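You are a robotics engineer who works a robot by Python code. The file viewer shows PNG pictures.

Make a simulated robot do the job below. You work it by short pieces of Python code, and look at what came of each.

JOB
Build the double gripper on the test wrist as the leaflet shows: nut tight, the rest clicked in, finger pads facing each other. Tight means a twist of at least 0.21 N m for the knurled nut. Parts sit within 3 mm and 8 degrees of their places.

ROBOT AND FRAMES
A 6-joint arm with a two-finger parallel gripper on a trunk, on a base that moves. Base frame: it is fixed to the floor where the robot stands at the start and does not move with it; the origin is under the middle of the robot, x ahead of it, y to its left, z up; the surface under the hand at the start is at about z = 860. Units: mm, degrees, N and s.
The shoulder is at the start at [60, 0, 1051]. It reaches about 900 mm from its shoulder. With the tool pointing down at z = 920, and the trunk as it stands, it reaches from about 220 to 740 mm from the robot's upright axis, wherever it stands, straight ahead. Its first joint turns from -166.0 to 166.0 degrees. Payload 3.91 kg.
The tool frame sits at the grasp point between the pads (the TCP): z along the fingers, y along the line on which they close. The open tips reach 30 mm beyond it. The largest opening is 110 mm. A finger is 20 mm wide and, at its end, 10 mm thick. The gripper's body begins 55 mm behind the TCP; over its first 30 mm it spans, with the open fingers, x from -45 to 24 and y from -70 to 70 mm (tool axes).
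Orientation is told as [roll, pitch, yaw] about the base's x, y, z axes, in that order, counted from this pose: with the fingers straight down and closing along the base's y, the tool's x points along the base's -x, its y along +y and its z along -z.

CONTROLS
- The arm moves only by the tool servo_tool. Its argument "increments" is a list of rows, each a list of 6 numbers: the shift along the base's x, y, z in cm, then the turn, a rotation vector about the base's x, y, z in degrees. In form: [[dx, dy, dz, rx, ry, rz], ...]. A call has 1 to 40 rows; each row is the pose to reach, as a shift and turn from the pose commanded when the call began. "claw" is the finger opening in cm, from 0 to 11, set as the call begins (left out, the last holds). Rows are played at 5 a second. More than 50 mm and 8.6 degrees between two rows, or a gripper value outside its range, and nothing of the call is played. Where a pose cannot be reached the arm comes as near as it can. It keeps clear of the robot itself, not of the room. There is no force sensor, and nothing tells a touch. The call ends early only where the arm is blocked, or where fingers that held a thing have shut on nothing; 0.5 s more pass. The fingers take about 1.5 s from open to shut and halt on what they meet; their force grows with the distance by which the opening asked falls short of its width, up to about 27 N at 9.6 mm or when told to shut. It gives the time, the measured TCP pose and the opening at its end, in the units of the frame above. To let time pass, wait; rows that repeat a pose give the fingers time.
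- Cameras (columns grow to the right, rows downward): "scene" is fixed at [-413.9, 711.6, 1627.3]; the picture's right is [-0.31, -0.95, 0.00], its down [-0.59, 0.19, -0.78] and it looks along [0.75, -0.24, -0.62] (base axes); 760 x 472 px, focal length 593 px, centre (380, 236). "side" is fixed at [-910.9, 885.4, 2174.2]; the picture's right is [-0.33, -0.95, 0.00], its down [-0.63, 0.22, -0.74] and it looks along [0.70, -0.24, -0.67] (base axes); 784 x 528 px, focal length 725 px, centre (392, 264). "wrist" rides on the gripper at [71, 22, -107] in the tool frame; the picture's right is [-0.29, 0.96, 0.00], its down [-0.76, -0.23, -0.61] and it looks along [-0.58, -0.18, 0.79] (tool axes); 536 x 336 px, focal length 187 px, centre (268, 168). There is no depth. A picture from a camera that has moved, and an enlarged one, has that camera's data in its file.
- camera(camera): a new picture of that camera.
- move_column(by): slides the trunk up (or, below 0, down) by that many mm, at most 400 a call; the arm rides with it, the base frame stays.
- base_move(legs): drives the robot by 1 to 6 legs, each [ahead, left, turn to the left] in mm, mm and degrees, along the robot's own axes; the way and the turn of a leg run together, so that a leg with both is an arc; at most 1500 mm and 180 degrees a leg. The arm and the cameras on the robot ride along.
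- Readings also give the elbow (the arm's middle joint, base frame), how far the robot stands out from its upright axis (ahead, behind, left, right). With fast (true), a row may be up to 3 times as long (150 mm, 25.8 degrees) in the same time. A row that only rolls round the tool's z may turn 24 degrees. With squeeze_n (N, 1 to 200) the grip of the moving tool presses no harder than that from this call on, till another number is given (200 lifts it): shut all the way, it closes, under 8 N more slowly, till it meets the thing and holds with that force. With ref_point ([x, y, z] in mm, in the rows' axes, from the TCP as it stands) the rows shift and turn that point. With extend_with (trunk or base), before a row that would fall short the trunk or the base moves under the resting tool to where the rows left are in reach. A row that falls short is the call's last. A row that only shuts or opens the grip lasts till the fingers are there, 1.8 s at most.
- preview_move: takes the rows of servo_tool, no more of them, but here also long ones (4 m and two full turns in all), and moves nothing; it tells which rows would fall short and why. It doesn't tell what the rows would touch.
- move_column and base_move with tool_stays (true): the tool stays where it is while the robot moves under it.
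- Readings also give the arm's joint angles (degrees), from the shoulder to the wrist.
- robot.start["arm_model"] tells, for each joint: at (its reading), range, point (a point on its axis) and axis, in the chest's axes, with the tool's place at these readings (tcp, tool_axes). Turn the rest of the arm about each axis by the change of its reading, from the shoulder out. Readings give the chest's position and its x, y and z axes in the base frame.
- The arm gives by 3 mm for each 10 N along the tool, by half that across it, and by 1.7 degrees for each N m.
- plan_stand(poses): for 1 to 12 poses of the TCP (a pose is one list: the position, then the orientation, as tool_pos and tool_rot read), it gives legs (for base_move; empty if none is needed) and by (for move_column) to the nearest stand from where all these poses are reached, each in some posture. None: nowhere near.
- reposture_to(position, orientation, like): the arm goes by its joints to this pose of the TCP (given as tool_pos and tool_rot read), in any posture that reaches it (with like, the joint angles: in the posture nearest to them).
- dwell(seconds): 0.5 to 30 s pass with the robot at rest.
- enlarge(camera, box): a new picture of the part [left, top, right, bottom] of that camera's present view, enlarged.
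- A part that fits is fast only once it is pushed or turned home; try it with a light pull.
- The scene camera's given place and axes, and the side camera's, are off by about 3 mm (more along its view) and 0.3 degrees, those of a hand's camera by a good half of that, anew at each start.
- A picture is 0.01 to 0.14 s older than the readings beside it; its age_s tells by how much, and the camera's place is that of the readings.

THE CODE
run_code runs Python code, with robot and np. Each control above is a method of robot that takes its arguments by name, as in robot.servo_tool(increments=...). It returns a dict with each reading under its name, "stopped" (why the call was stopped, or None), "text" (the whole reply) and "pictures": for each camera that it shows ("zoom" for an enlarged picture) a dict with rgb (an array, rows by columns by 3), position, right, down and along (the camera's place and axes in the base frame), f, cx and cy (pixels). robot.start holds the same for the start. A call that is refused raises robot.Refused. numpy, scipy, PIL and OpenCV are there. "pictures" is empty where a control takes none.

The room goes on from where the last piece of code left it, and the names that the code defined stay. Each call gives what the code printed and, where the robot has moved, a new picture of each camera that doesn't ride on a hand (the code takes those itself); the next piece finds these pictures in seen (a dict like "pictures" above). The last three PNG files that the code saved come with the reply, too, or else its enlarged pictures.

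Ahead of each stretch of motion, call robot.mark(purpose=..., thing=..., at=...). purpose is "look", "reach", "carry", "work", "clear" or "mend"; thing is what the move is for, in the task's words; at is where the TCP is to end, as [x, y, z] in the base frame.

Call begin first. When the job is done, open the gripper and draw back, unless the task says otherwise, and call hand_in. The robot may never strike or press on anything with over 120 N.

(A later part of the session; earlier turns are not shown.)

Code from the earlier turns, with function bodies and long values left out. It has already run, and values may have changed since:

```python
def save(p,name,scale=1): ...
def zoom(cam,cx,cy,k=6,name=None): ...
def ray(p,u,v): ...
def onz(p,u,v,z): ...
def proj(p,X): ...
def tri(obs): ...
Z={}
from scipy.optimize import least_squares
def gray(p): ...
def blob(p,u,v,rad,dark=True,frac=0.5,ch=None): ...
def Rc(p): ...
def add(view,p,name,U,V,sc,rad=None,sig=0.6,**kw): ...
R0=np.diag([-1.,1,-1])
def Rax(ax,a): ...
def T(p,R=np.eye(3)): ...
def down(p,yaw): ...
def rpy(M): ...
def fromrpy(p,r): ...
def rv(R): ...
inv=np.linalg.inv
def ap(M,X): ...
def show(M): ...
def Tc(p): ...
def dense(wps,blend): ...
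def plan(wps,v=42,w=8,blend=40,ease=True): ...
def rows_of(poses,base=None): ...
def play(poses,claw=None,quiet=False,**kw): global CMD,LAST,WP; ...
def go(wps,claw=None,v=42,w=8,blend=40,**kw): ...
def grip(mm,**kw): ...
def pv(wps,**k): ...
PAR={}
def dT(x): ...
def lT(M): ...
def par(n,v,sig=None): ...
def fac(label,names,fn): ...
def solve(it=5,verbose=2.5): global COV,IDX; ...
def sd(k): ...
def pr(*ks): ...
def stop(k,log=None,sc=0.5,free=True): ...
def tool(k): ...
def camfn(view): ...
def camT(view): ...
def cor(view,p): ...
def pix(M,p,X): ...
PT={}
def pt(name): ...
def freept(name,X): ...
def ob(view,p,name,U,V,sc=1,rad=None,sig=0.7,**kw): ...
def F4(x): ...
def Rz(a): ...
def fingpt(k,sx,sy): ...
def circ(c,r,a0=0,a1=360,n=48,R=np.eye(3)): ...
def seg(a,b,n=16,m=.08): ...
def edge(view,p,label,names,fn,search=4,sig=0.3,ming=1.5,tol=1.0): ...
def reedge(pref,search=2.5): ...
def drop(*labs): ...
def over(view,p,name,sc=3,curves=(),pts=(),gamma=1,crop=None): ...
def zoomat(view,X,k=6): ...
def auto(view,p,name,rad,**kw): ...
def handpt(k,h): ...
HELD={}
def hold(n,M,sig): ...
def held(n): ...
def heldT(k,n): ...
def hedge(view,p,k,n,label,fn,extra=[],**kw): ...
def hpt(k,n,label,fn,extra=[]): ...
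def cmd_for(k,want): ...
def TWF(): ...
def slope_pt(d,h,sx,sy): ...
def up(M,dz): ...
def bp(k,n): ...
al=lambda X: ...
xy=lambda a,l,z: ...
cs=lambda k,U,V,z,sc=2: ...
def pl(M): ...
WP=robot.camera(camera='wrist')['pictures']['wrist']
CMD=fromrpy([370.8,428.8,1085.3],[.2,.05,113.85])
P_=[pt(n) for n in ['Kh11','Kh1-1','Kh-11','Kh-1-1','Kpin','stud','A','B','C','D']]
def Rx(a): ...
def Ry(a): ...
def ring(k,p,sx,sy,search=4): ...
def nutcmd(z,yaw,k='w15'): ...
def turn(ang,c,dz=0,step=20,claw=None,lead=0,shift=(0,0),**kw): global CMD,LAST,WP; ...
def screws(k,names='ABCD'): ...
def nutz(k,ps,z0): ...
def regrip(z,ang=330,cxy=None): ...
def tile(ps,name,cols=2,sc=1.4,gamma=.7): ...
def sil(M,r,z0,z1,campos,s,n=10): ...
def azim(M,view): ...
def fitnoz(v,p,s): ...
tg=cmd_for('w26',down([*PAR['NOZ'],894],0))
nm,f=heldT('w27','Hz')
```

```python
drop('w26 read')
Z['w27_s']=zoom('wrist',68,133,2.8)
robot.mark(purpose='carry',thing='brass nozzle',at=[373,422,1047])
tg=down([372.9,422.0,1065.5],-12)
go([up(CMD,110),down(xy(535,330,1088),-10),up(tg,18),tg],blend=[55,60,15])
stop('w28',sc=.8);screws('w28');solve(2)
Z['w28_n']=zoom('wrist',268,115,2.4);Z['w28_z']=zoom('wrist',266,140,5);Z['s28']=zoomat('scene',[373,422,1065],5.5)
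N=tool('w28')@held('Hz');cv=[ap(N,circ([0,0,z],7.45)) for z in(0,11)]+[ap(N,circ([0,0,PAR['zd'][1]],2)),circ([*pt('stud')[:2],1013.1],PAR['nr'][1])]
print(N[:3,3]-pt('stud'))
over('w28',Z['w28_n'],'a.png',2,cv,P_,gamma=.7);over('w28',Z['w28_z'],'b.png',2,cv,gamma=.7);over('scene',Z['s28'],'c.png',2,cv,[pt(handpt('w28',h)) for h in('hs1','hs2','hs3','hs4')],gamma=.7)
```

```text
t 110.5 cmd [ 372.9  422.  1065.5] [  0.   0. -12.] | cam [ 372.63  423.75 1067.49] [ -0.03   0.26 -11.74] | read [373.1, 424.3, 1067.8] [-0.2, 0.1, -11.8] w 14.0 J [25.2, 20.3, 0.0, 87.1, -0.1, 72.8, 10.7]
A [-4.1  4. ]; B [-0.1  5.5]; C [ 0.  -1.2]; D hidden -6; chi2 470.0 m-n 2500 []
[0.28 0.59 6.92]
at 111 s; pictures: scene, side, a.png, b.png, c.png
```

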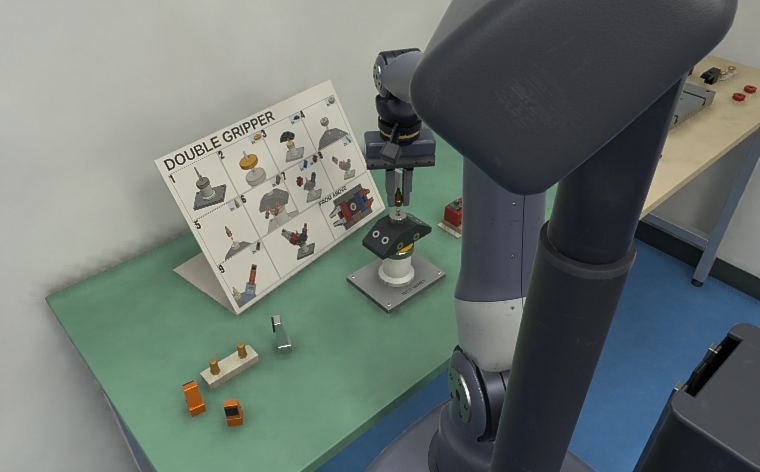

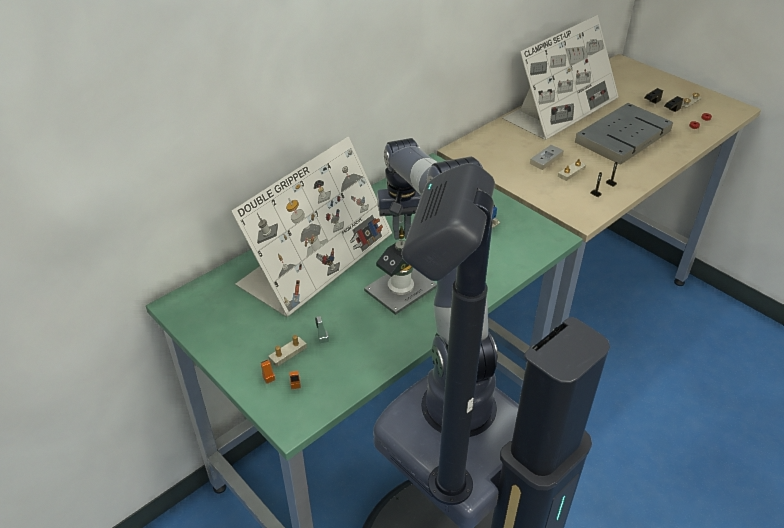

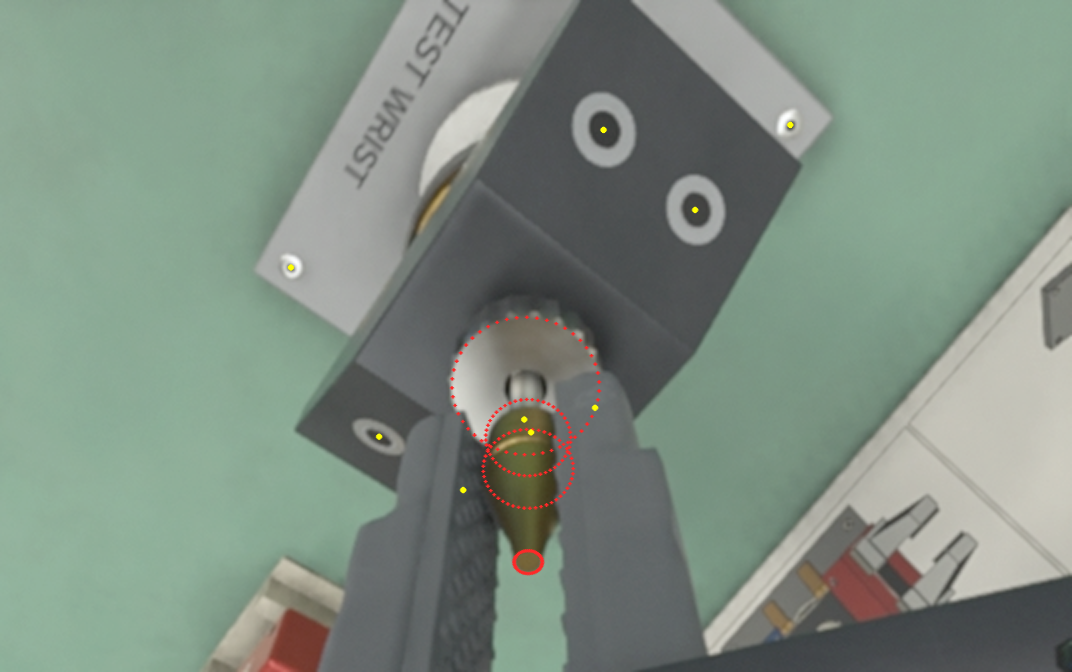

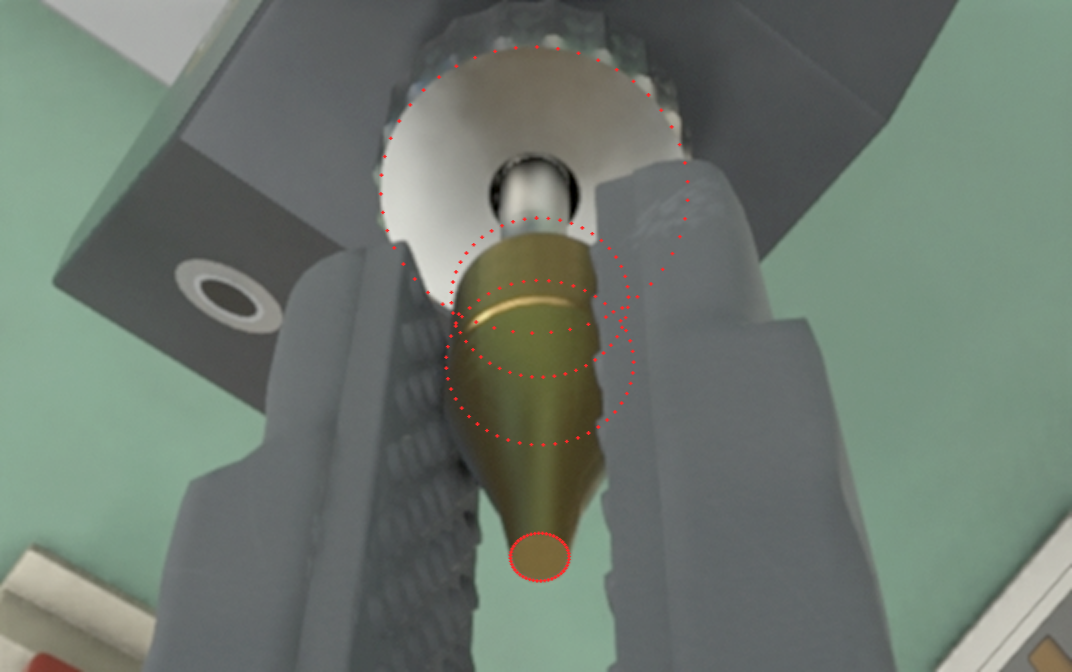

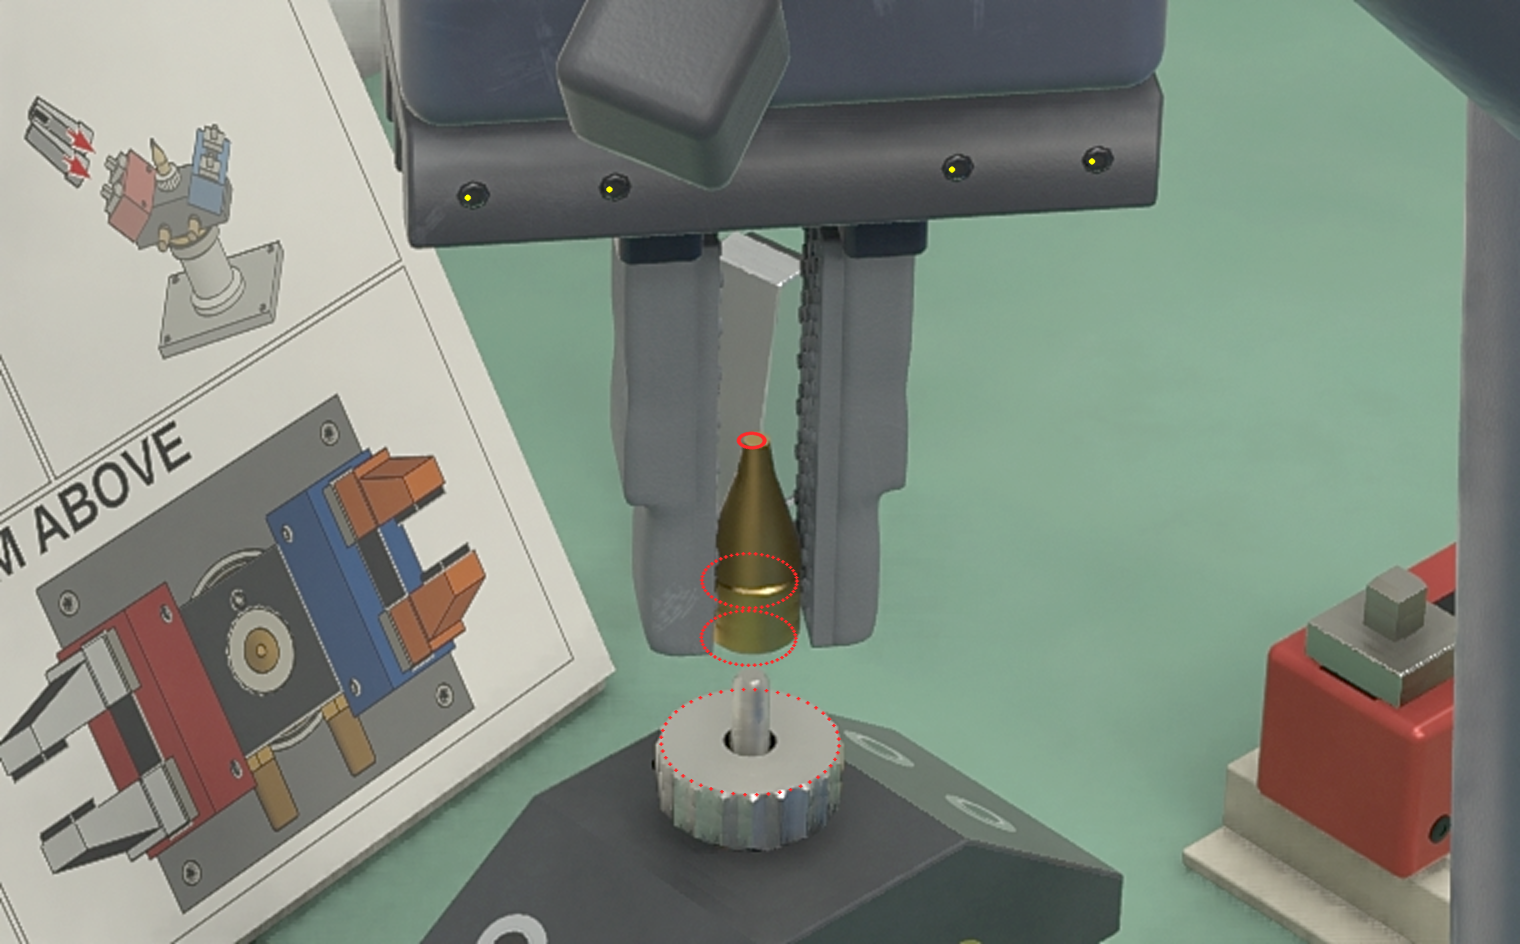

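```python
for h,U,V in(('hs1',473,195),('hs2',615,187),('hs3',958,167),('hs4',1098,159.5)): ob('scene',Z['s28'],handpt('w28',h),U,V,2)
for sx in(1,-1): ring('w28',Z['w28_n'],sx,1)
ring('w28',Z['w28_z'],-1,-1)
par('NT',[1013.1],.5)
def nutedge(v,p,a0,a1,s=3): edge(v,p,'nuttop',['TW','NT','nr'],lambda x,z,r:circ([x[0],x[1],z[0]],r[1],a0,a1,30),search=s)
a=azim(T(pt('stud')),'w28');nutedge('w28',Z['w28_z'],a-70,a+100);nutedge('scene',Z['s28'],0,360)
drop('scene:nozb');par('zb',[2.2],2)
solve(2)
for s in(5,2.5):
    for v,p in(('w28',Z['w28_z']),('scene',Z['s28'])):
        a=azim(tool('w28')@held('Hz'),v)
        hedge(v,p,'w28','Hz','tip',lambda d:circ([0,0,d[1]],d[2],n=24),['zd'],search=2.5)
        hedge(v,p,'w28','Hz','bot',lambda d,b,a=a:circ([0,0,b[0]],d[0],a-30,a+45,16),['zd','zb'],search=s)
    solve(2)
pr('zb','zd','Hz','w28','NT');N=tool('w28')@held('Hz');print(N[:3,3]-pt('stud'),N[:3,2],held('Hz')[:3,3])
over('scene',Z['s_z'],'a.png',5,[circ([*PAR['NOZ'],860+PAR['zb'][0]],7.45)],crop=[1500,700,2300,1700]);over('scene',Z['s28'],'c.png',4,gamma=.7,crop=[1200,800,1800,1750])
```

```text
chi2 498.1 m-n 2616 []
chi2 678.8 m-n 2694 [('scene:w28Hzbot', np.float64(2.7))]
chi2 522.1 m-n 2694 []
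zb [0.7] +- [0.38]
zd [ 7.42 36.02  2.  ] +- [0.03 0.37 0.02]
Hz [ 0.92 -0.09  0.49 -0.21 -0.19  0.  ] +- [0.12 0.06 0.4  0.12 0.2  0.01]
w28 [-0.05  0.97 -2.24  0.06  0.19 -0.28] +- [0.14 0.11 0.16 0.03 0.03 0.04]
NT [1013.16] +- [0.26]
[0.88 0.18 7.85] [-0.  0.  1.] [-1.35 -0.01 33.66]
at 111 s; pictures: a.png, c.png
```

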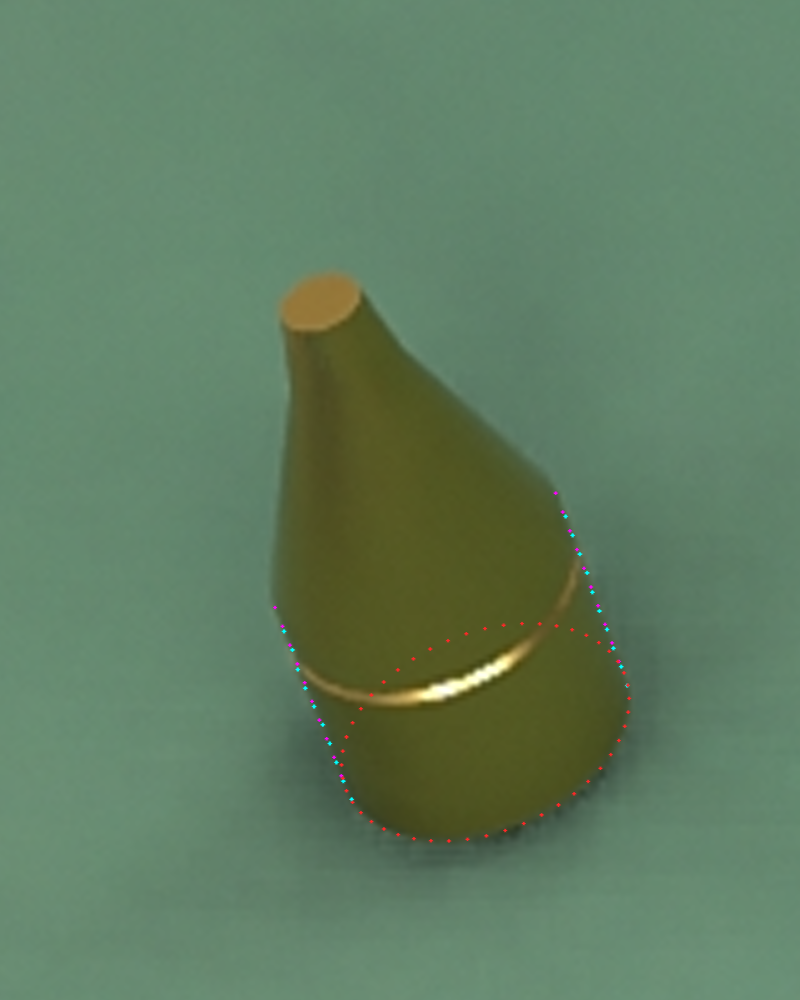

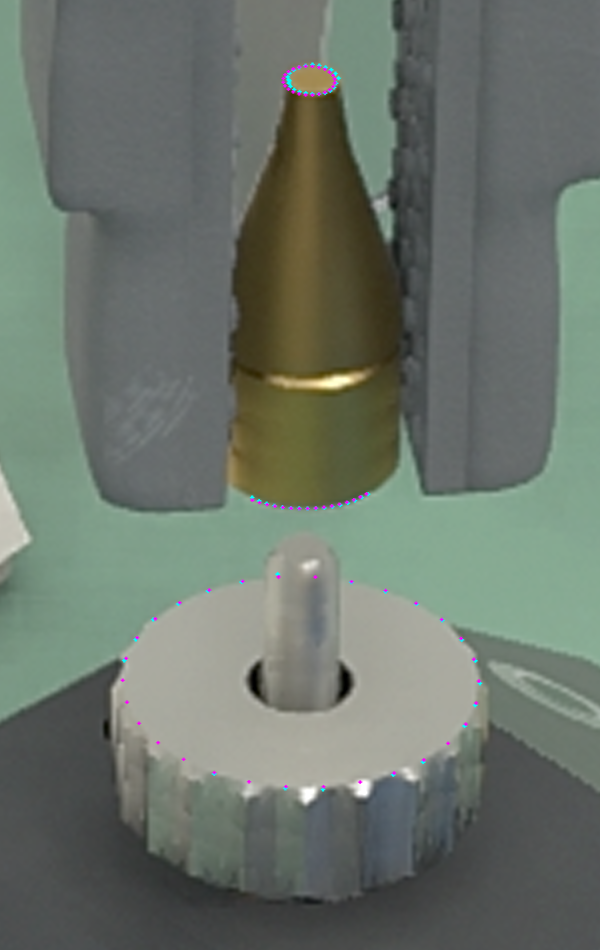

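```python
def shift(M,d): M=M.copy();M[:3,3]+=d;return M
e=N[:3,3]-pt('stud')
go([shift(CMD,[-e[0],-e[1],-4]),shift(CMD,[-e[0],-e[1],-e[2]-5])],v=4,blend=1)
def chk_noz(k):
    stop(k,sc=4);screws(k,'BC');Z[k+'n']=zoom('wrist',268,115,2.4);Z[k+'z']=zoom('wrist',266,140,5);Z['s'+k]=zoomat('scene',[373,422,1050],5.5);solve(2)
    for s in(4,2):
        for sx in(1,-1): ring(k,Z[k+'n'],sx,1,s)
        ring(k,Z[k+'z'],-1,-1,s);solve(2)
    N=tool(k)@held('Hz');cv=[ap(N,circ([0,0,.7],7.45)),ap(N,circ([0,0,PAR['zd'][1]],2))]
    print('noz-stud',N[:3,3]-pt('stud'),'bottom',N[2,3],'off',tool(k)[:3,3]-CMD[:3,3])
    over(k,Z[k+'z'],'b.png',2,cv,gamma=.7);over('scene',Z['s'+k],'c.png',3,cv,gamma=.7,crop=[800,500,1500,1300])
chk_noz('w29')
```

```text
t 112.1 cmd [ 372.02  421.82 1052.65] [  0.   0. -12.] | cam [ 371.6   422.92 1054.58] [  0.12   0.06 -11.68] | read [371.9, 423.0, 1055.3] [0.0, 0.1, -11.7] w 14.0 J [25.3, 20.9, 0.0, 88.8, 0.0, 70.4, 10.5]
B [-1.4  1.9]; C [-1.2 -4.2]; chi2 524.4 m-n 2710 []
chi2 535.1 m-n 2780 [('w29:ring-1-1', np.float64(3.0))]
chi2 526.2 m-n 2779 []
noz-stud [ 0.03 -0.17 -4.75] bottom 1021.468114245365 off [0.15 0.76 2.49]
at 112 s; pictures: scene, side, b.png, c.png
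```

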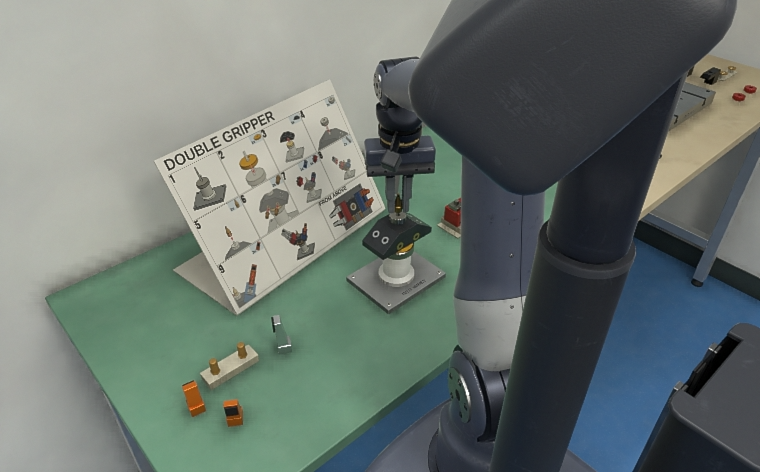

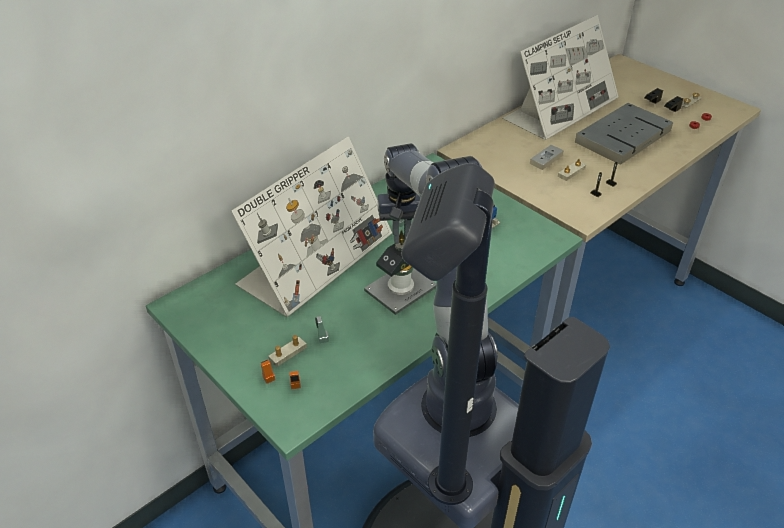

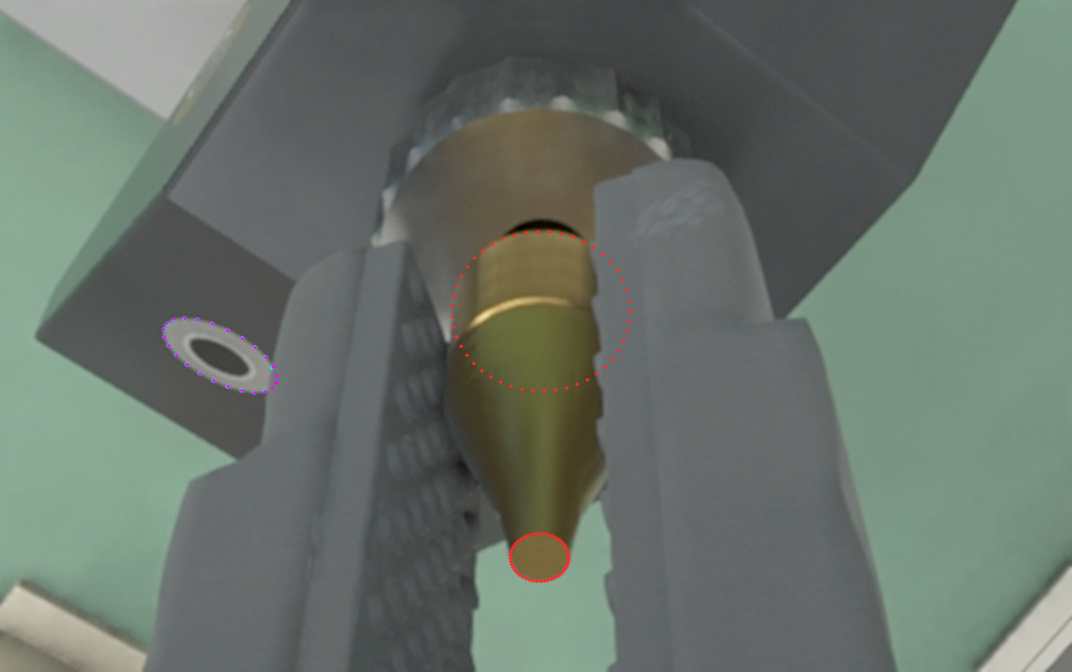

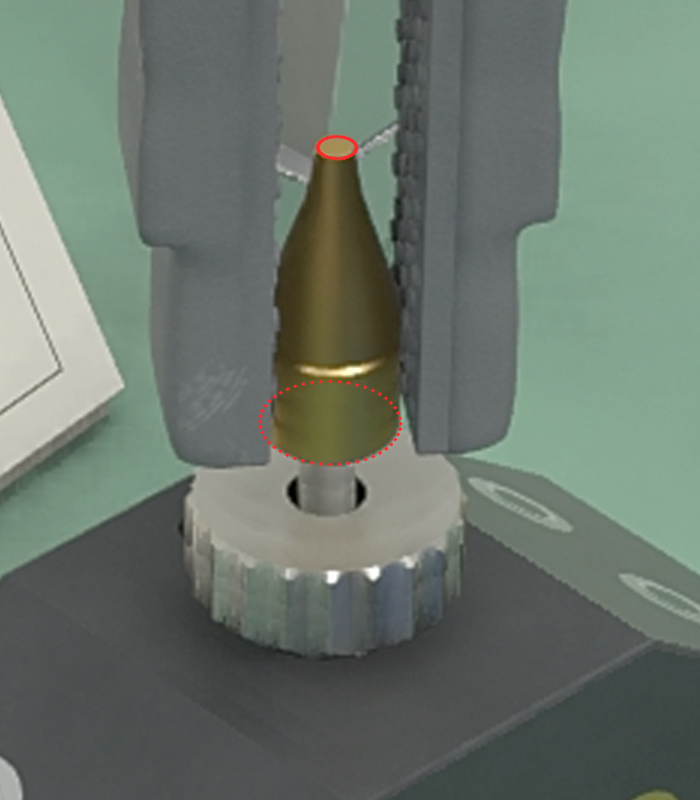

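```python
robot.mark(purpose='work',thing='brass nozzle',at=[372,422,1047])
go([up(CMD,-15.3)],v=3.5)
chk_noz('w30')
```

```text
t 113.8 cmd [ 372.02  421.82 1037.35] [  0.   0. -12.] | cam [ 372.13  421.96 1044.6 ] [  0.02  -0.16 -11.58] | read [371.7, 423.2, 1045.6] [-0.1, 0.0, -11.7] w 14.1 J [25.2, 21.6, 0.0, 89.7, -0.1, 68.5, 10.6]
B [-0.9  0.8]; C [  3.7 -12.8]; chi2 536.7 m-n 2795 []
chi2 540.4 m-n 2867 []
chi2 540.3 m-n 2867 []
noz-stud [ -0.    -0.14 -15.  ] bottom 1011.2290802277405 off [0.04 0.85 7.56]
at 114 s; pictures: scene, side, b.png, c.png
```

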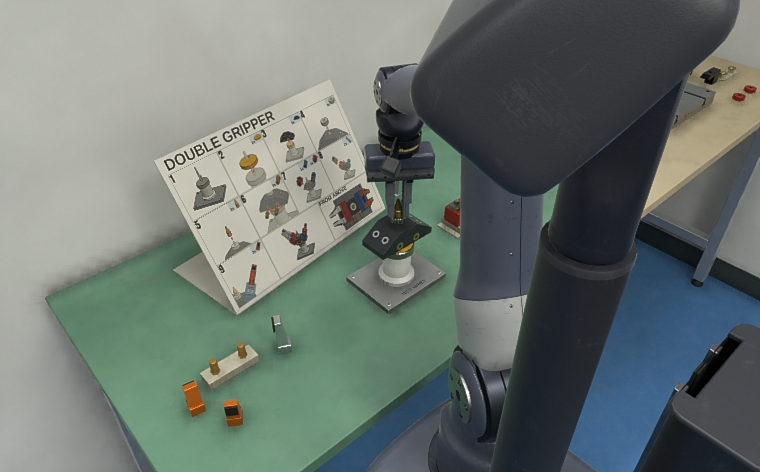

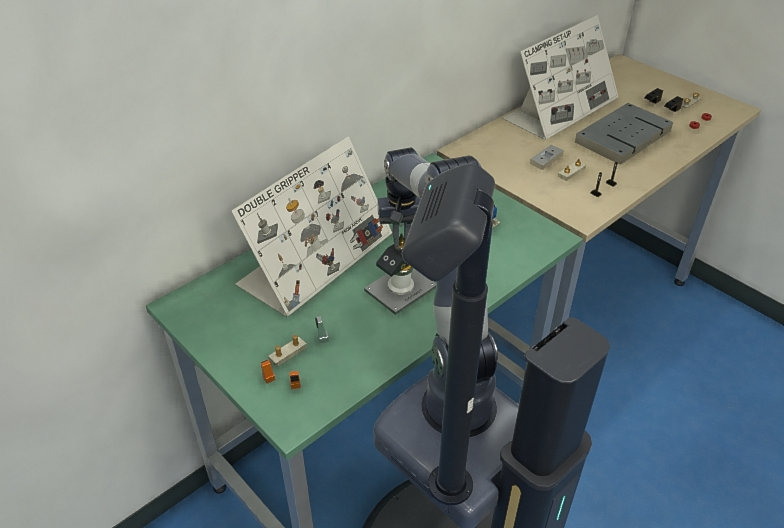

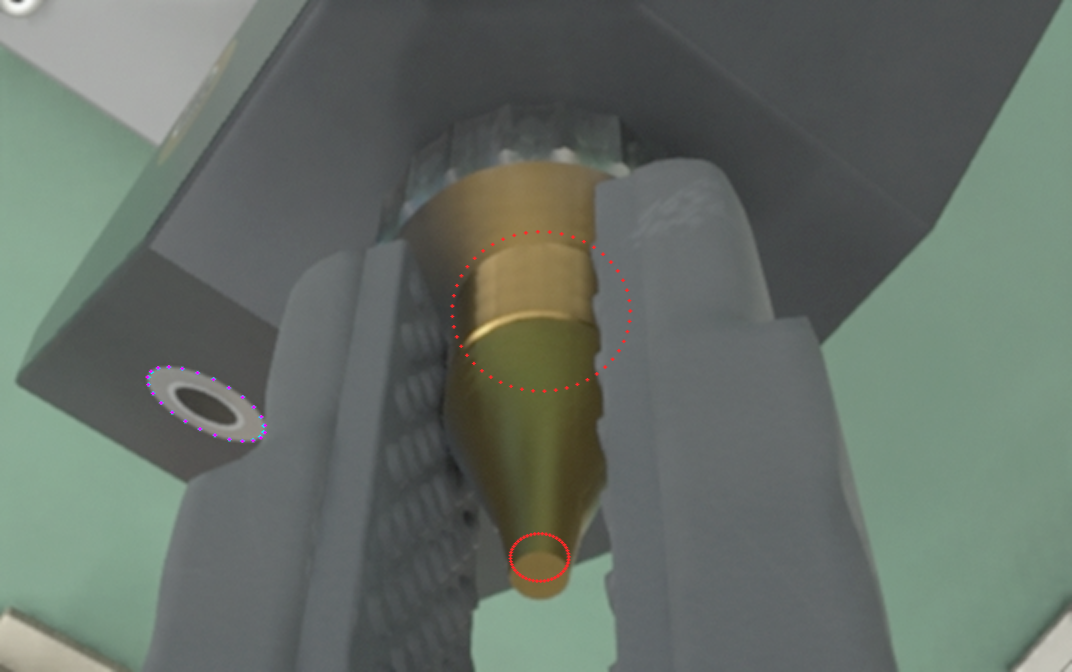

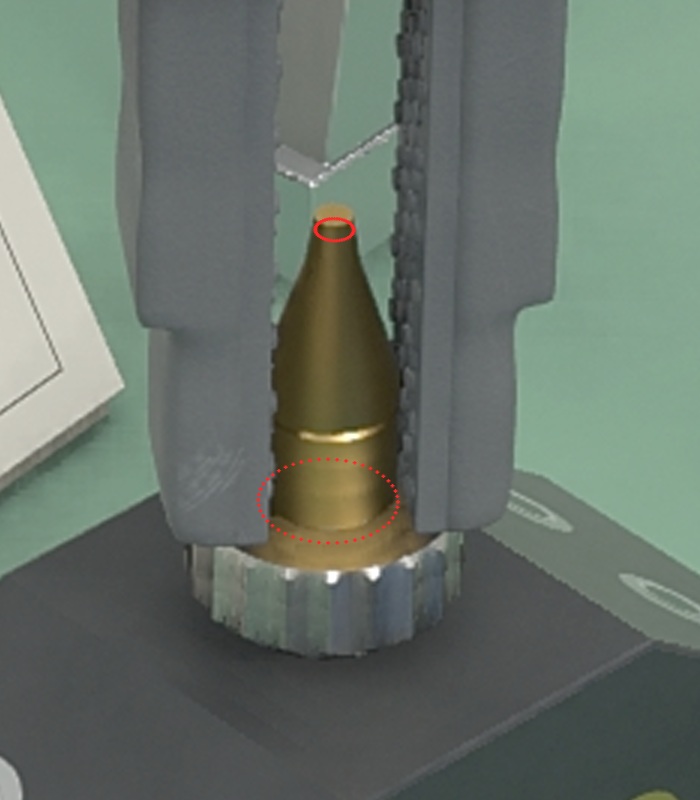

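```python
go([up(CMD,7.2)],v=4)
chk_noz('w31')
for k in('sw30','sw31'):
    p=Z[k];u=pix(camT('scene'),p,[*pt('stud')[:2],1049.2]);u2=blob(p,*u,9,dark=False,ch=[1,0,-1]);print(k,u,u2)
tile([{'rgb':Z[k]['rgb'][170:430,280:480]} for k in('sw30','sw31')],'c.png',sc=3)
```

```text
t 114.8 cmd [ 372.02  421.82 1044.55] [  0.   0. -12.] | cam [ 371.15  422.1  1045.4 ] [ -0.06   0.1  -11.67] | read [371.8, 423.2, 1045.6] [-0.1, 0.2, -11.7] w 14.0 J [25.2, 21.6, 0.0, 89.7, -0.1, 68.9, 10.6]
B [0.4 3.9]; C [-1.   0.1]; chi2 546.2 m-n 2883 []
chi2 551.8 m-n 2955 []
chi2 551.7 m-n 2955 []
noz-stud [ -0.1   -0.12 -14.94] bottom 1011.3004325028521 off [0.05 0.87 0.46]
sw30 [378.06 237.62] [377.76 239.6 ]
sw31 [378.06 237.62] [377.44 239.42]
at 115 s; pictures: scene, side, b.png, c.png
```

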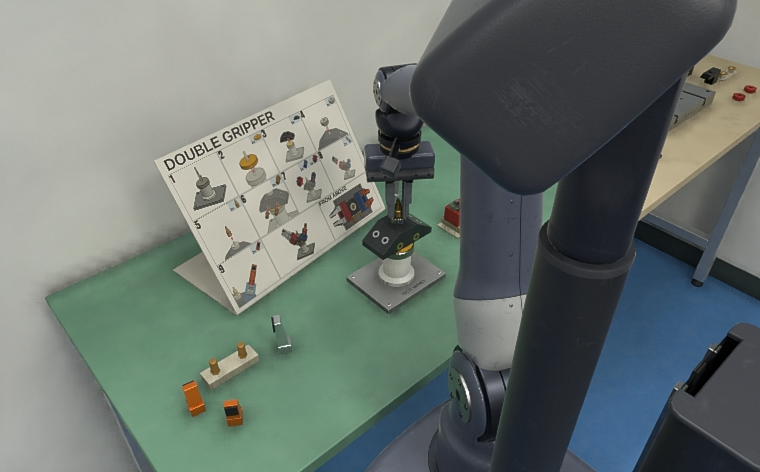

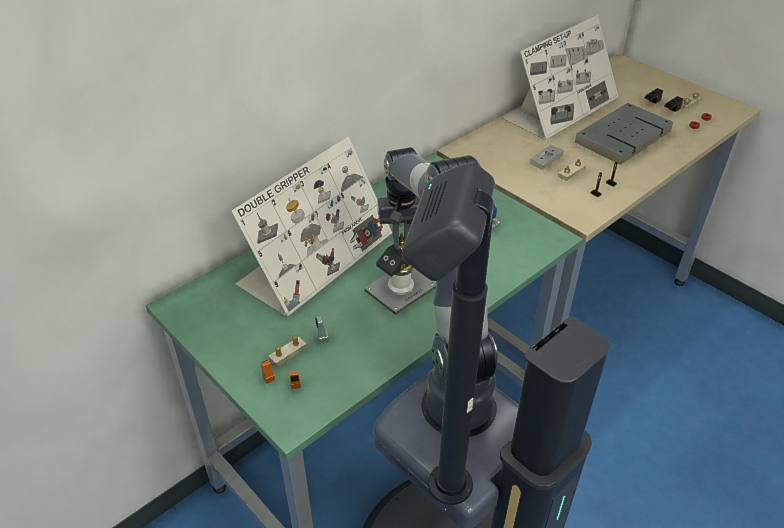

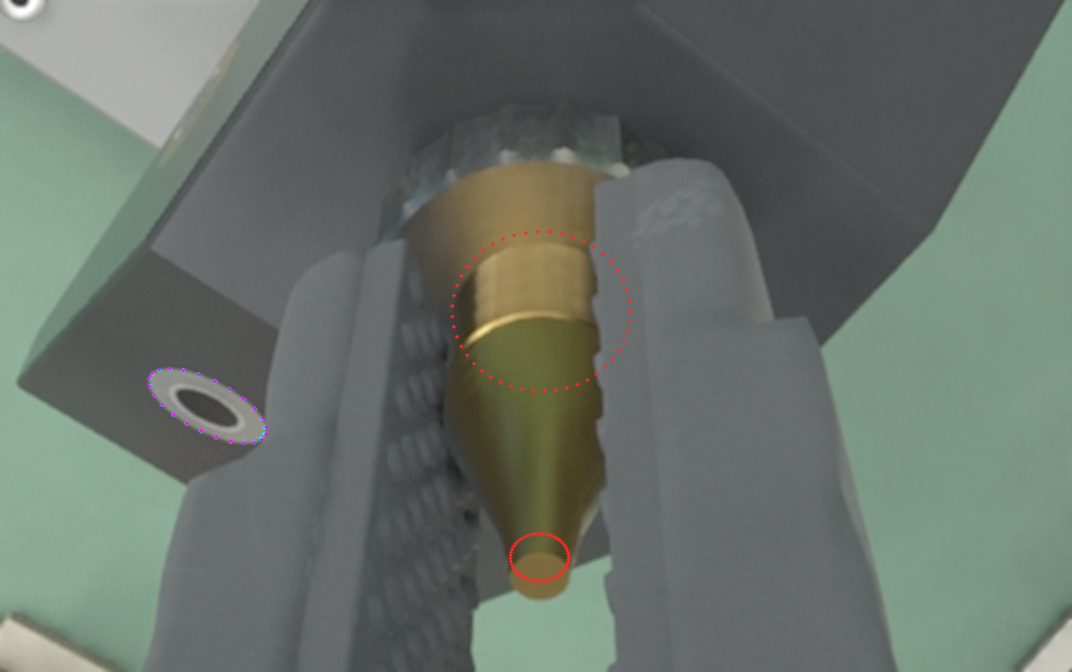

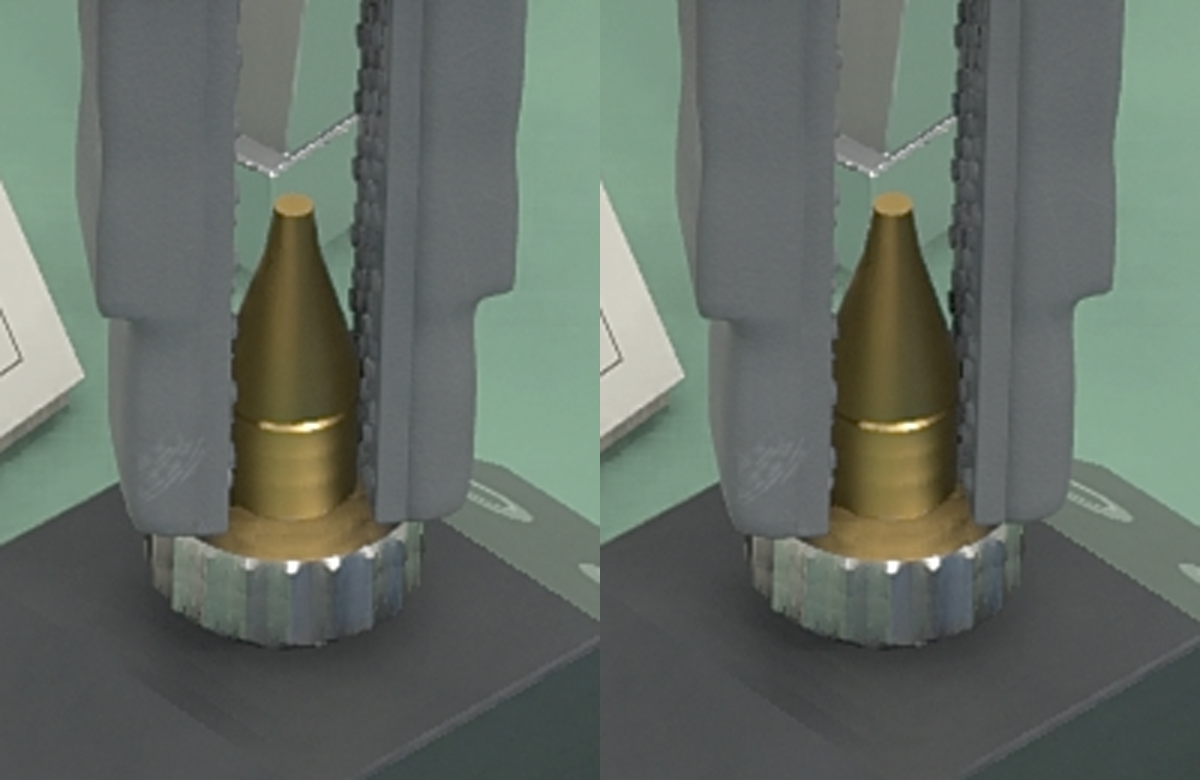

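```python
robot.mark(purpose='clear',thing='brass nozzle',at=[372,422,1095])
grip(30)
chk_noz('w32')
AM=robot.start['arm_model'];JI=[0,1,3,4,5,6]
def chest(): return T(LAST['chest position'],Rz(LAST['robot x, y, heading'][2]))
def fk(q,pts=False):
    M=np.eye(4);out=[]
    for i,j in enumerate(JI):
        P=np.array(AM['point'][j]);out.append(ap(chest()@M,P));M=M@T(P)@T([0,0,0],Rax(AM['axis'][j],q[i]-AM['at'][j]))@T(-P)
    E=chest()@M@T(AM['tcp'],R0)
    return (E,out) if pts else E
def ik(M,q0):
    f=lambda q:(lambda E:np.r_[E[:3,3]-M[:3,3],4*rv(E[:3,:3]@M[:3,:3].T)])(fk(q))
    s=least_squares(f,q0,method='lm');return s.x,np.abs(s.fun).max()
def qnow(): return np.array(LAST['joint angles'])[JI]
def ikpath(ps,q=None,every=3):
    q=qnow() if q is None else q;mx=0
    for i,m in enumerate(ps):
        q2,e=ik(m,q);mx=max(mx,np.abs(q2-q).max());q=q2
        if i%every==0 or i==len(ps)-1: print(i,al(m[:3,3]).round(),q.round(),round(e,1),'wrist',al(fk(q,True)[1][4]).round())
    print('max joint step',round(mx,1));return q
print(show(fk(qnow())))
for U,V in[(887,295),(978,368),(986,450)]:
    X=onz(cor('w26',Z['w26_s']),U/3,V/3,875.8)[:2]-PAR['S1'];print(np.hypot(*X),np.degrees(np.arctan2(X[1],X[0]))-24)
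def Gs(beta): return T([0,0,17.7],Ry(beta)@R0)@T([0,0,-22])
def port(sy): return F4(PAR['BK'])@T([-PAR['bw'][0],sy*PAR['bh'][2],PAR['bh'][3]],Ry(-90))
for beta in(30,40):
    for s_ in('S1','S2'):
        M=T([*PAR[s_],875.8],Rz(84))@Gs(beta);q,e=ik(M,[-30,50,60,0,80,-30]);print(beta,s_,q.round(),round(e,1),al(fk(q,True)[1][4]).round())
    for sy in(1,-1):
        for d in(0,40):
            M=port(sy)@T([0,0,d])@Gs(beta);q,e=ik(M,[45,20,135,70,-45,-70]);print(beta,sy,d,q.round(),round(e,1),al(fk(q,True)[1][4]).round())
```

```text
t 115.4 cmd [ 372.02  421.82 1044.55] [  0.   0. -12.] | cam [ 370.7   422.31 1045.36] [ -0.06   0.21 -12.25] | read [371.9, 422.2, 1046.1] [-0.1, 0.1, -12.3] w 30.0 J [25.3, 21.5, 0.0, 89.8, 0.0, 69.0, 11.0]
B [ 1.6 11.3]; C [5.3 6.4]; chi2 556.7 m-n 2971 []
chi2 558.5 m-n 3025 []
chi2 558.8 m-n 3026 []
noz-stud [ -1.34  -0.58 -14.38] bottom 1011.8740869215159 off [-1.11  0.4   1.04]
[ 370.85  423.29 1046.6 ] [ -0.06   0.32 -12.  ]
7.482787051742567 117.90672127875769
7.814454537875544 56.89174160786661
8.020982238906102 1.7568689954593246
30 S1 [-33.  53.  70. -13.  85. -22.] 0.0 [ 590.  707. 1090.]
30 S2 [-29.  50.  76. -15.  81. -25.] 0.0 [ 590.  657. 1090.]
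30 1 0 [  51.   20.  137.  115.   47. -156.] 0.0 [ 270.  254. 1084.]
30 1 40 [  61.   18.  141.  106.   52. -156.] 0.0 [ 230.  254. 1084.]
30 -1 0 [  57.   23.  131.  106.   49. -151.] 0.0 [ 270.  214. 1084.]
30 -1 40 [  66.   21.  135.   99.   53. -152.] 0.0 [ 230.  214. 1084.]
40 S1 [-35.  59.  63. -16.  96. -21.] 0.0 [ 606.  735. 1067.]
40 S2 [-31.  55.  70. -18.  91. -23.] 0.0 [ 606.  685. 1067.]
40 1 0 [  46.   13.  133.   99.   34. -135.] 0.0 [ 293.  254. 1116.]
40 1 40 [  55.   10.  137.   93.   39. -135.] 0.0 [ 253.  254. 1116.]
40 -1 0 [  52.   17.  128.   92.   37. -132.] 0.0 [ 293.  214. 1116.]
40 -1 40 [  61.   14.  132.   86.   42. -133.] 0.0 [ 253.  214. 1116.]
at 115 s; pictures: scene, side, b.png, c.png
```

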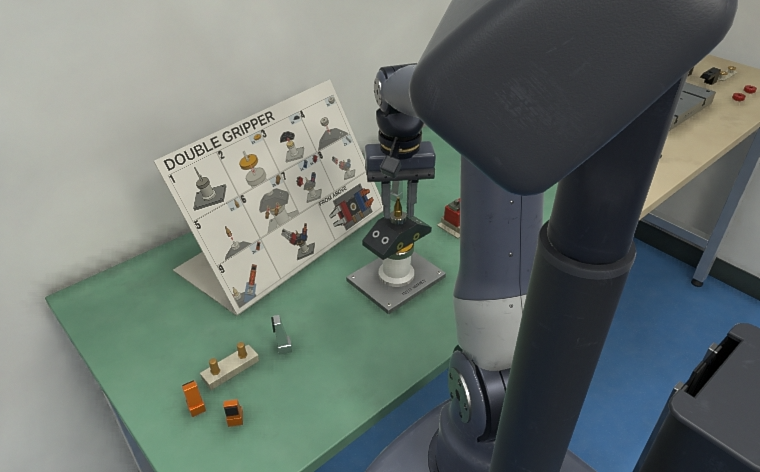

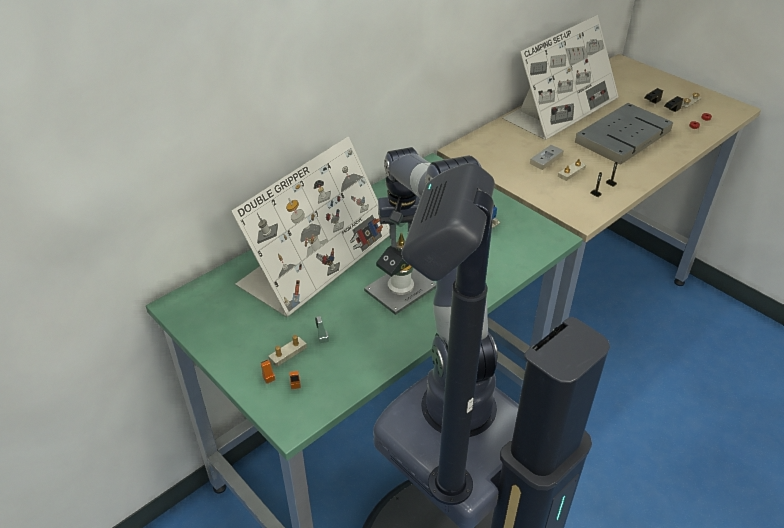

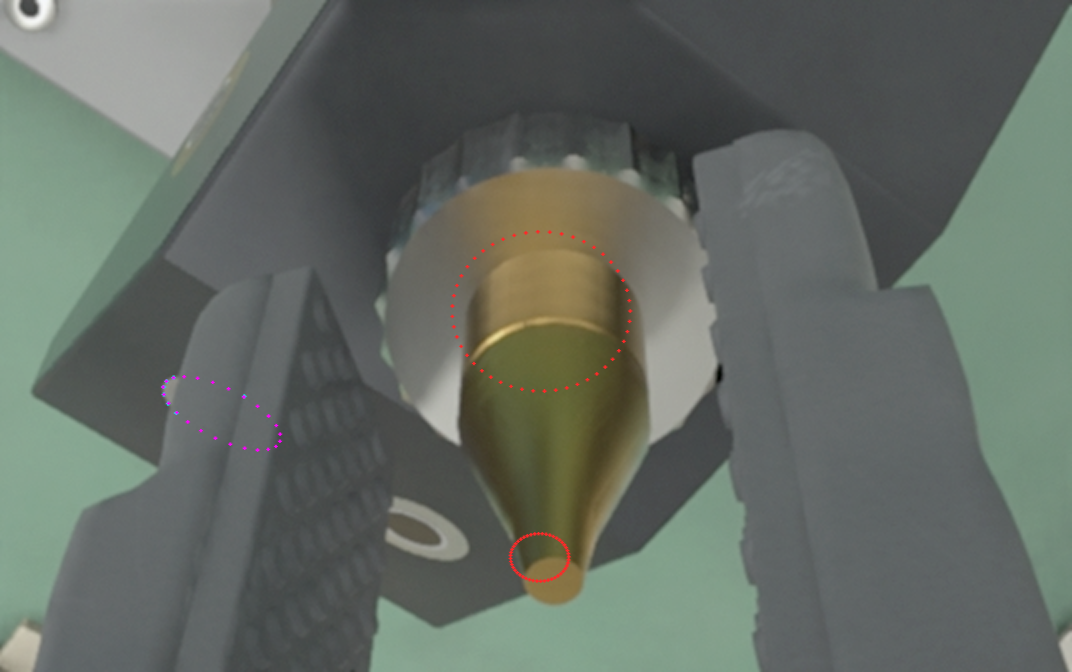

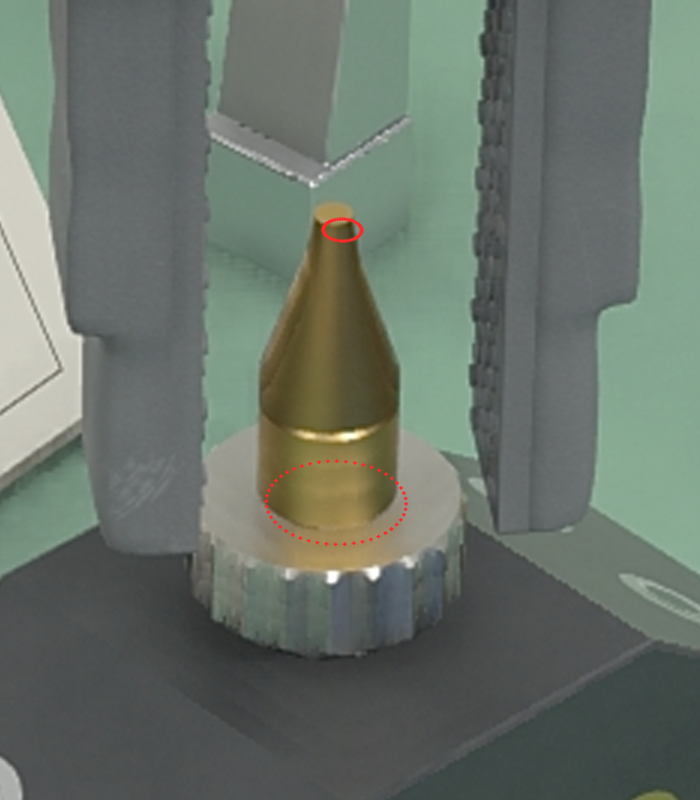

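```python
drop('w32:ring-1-1')
robot.mark(purpose='work',thing='brass nozzle',at=[372,422,1046])
grip(0)
go([up(CMD,2.4)],v=3)
chk_noz('w33')
for k in('sw32','sw33'):
    p=Z[k];u=pix(camT('scene'),p,[*pt('stud')[:2],1049.2]);u2=blob(p,*u,9,dark=False,ch=[1,0,-1]);print(k,u,u2)
tile([{'rgb':Z[k]['rgb'][170:430,280:480]} for k in('sw31','sw32','sw33')],'c.png',sc=2.5)
```

```text
t 116.2 cmd [ 372.02  421.82 1044.55] [  0.   0. -12.] | cam [ 370.61  422.5  1044.89] [ -0.06   0.27 -11.74] | read [371.1, 422.3, 1044.8] [-0.1, 0.2, -11.7] w 14.0 J [25.2, 21.6, 0.0, 89.7, 0.0, 69.0, 10.6]
t 117.0 cmd [ 372.02  421.82 1046.95] [  0.   0. -12.] | cam [ 370.45  421.98 1044.5 ] [  0.03   0.39 -11.68] | read [371.2, 422.3, 1044.9] [-0.1, 0.5, -11.7] w 14.0 J [25.3, 21.6, 0.0, 89.6, 0.0, 69.2, 10.5]
B [ 1.5 12.3]; C [-1.1  8.2]; chi2 564.9 m-n 3035 []
chi2 582.8 m-n 3107 []
chi2 568.0 m-n 3104 []
noz-stud [ -0.85  -0.01 -14.66] bottom 1011.5822958389846 off [-0.55  0.88 -1.66]
sw32 [378.07 237.63] [377.54 239.5 ]
sw33 [378.07 237.63] [377.68 239.15]
at 117 s; pictures: scene, side, b.png, c.png
```

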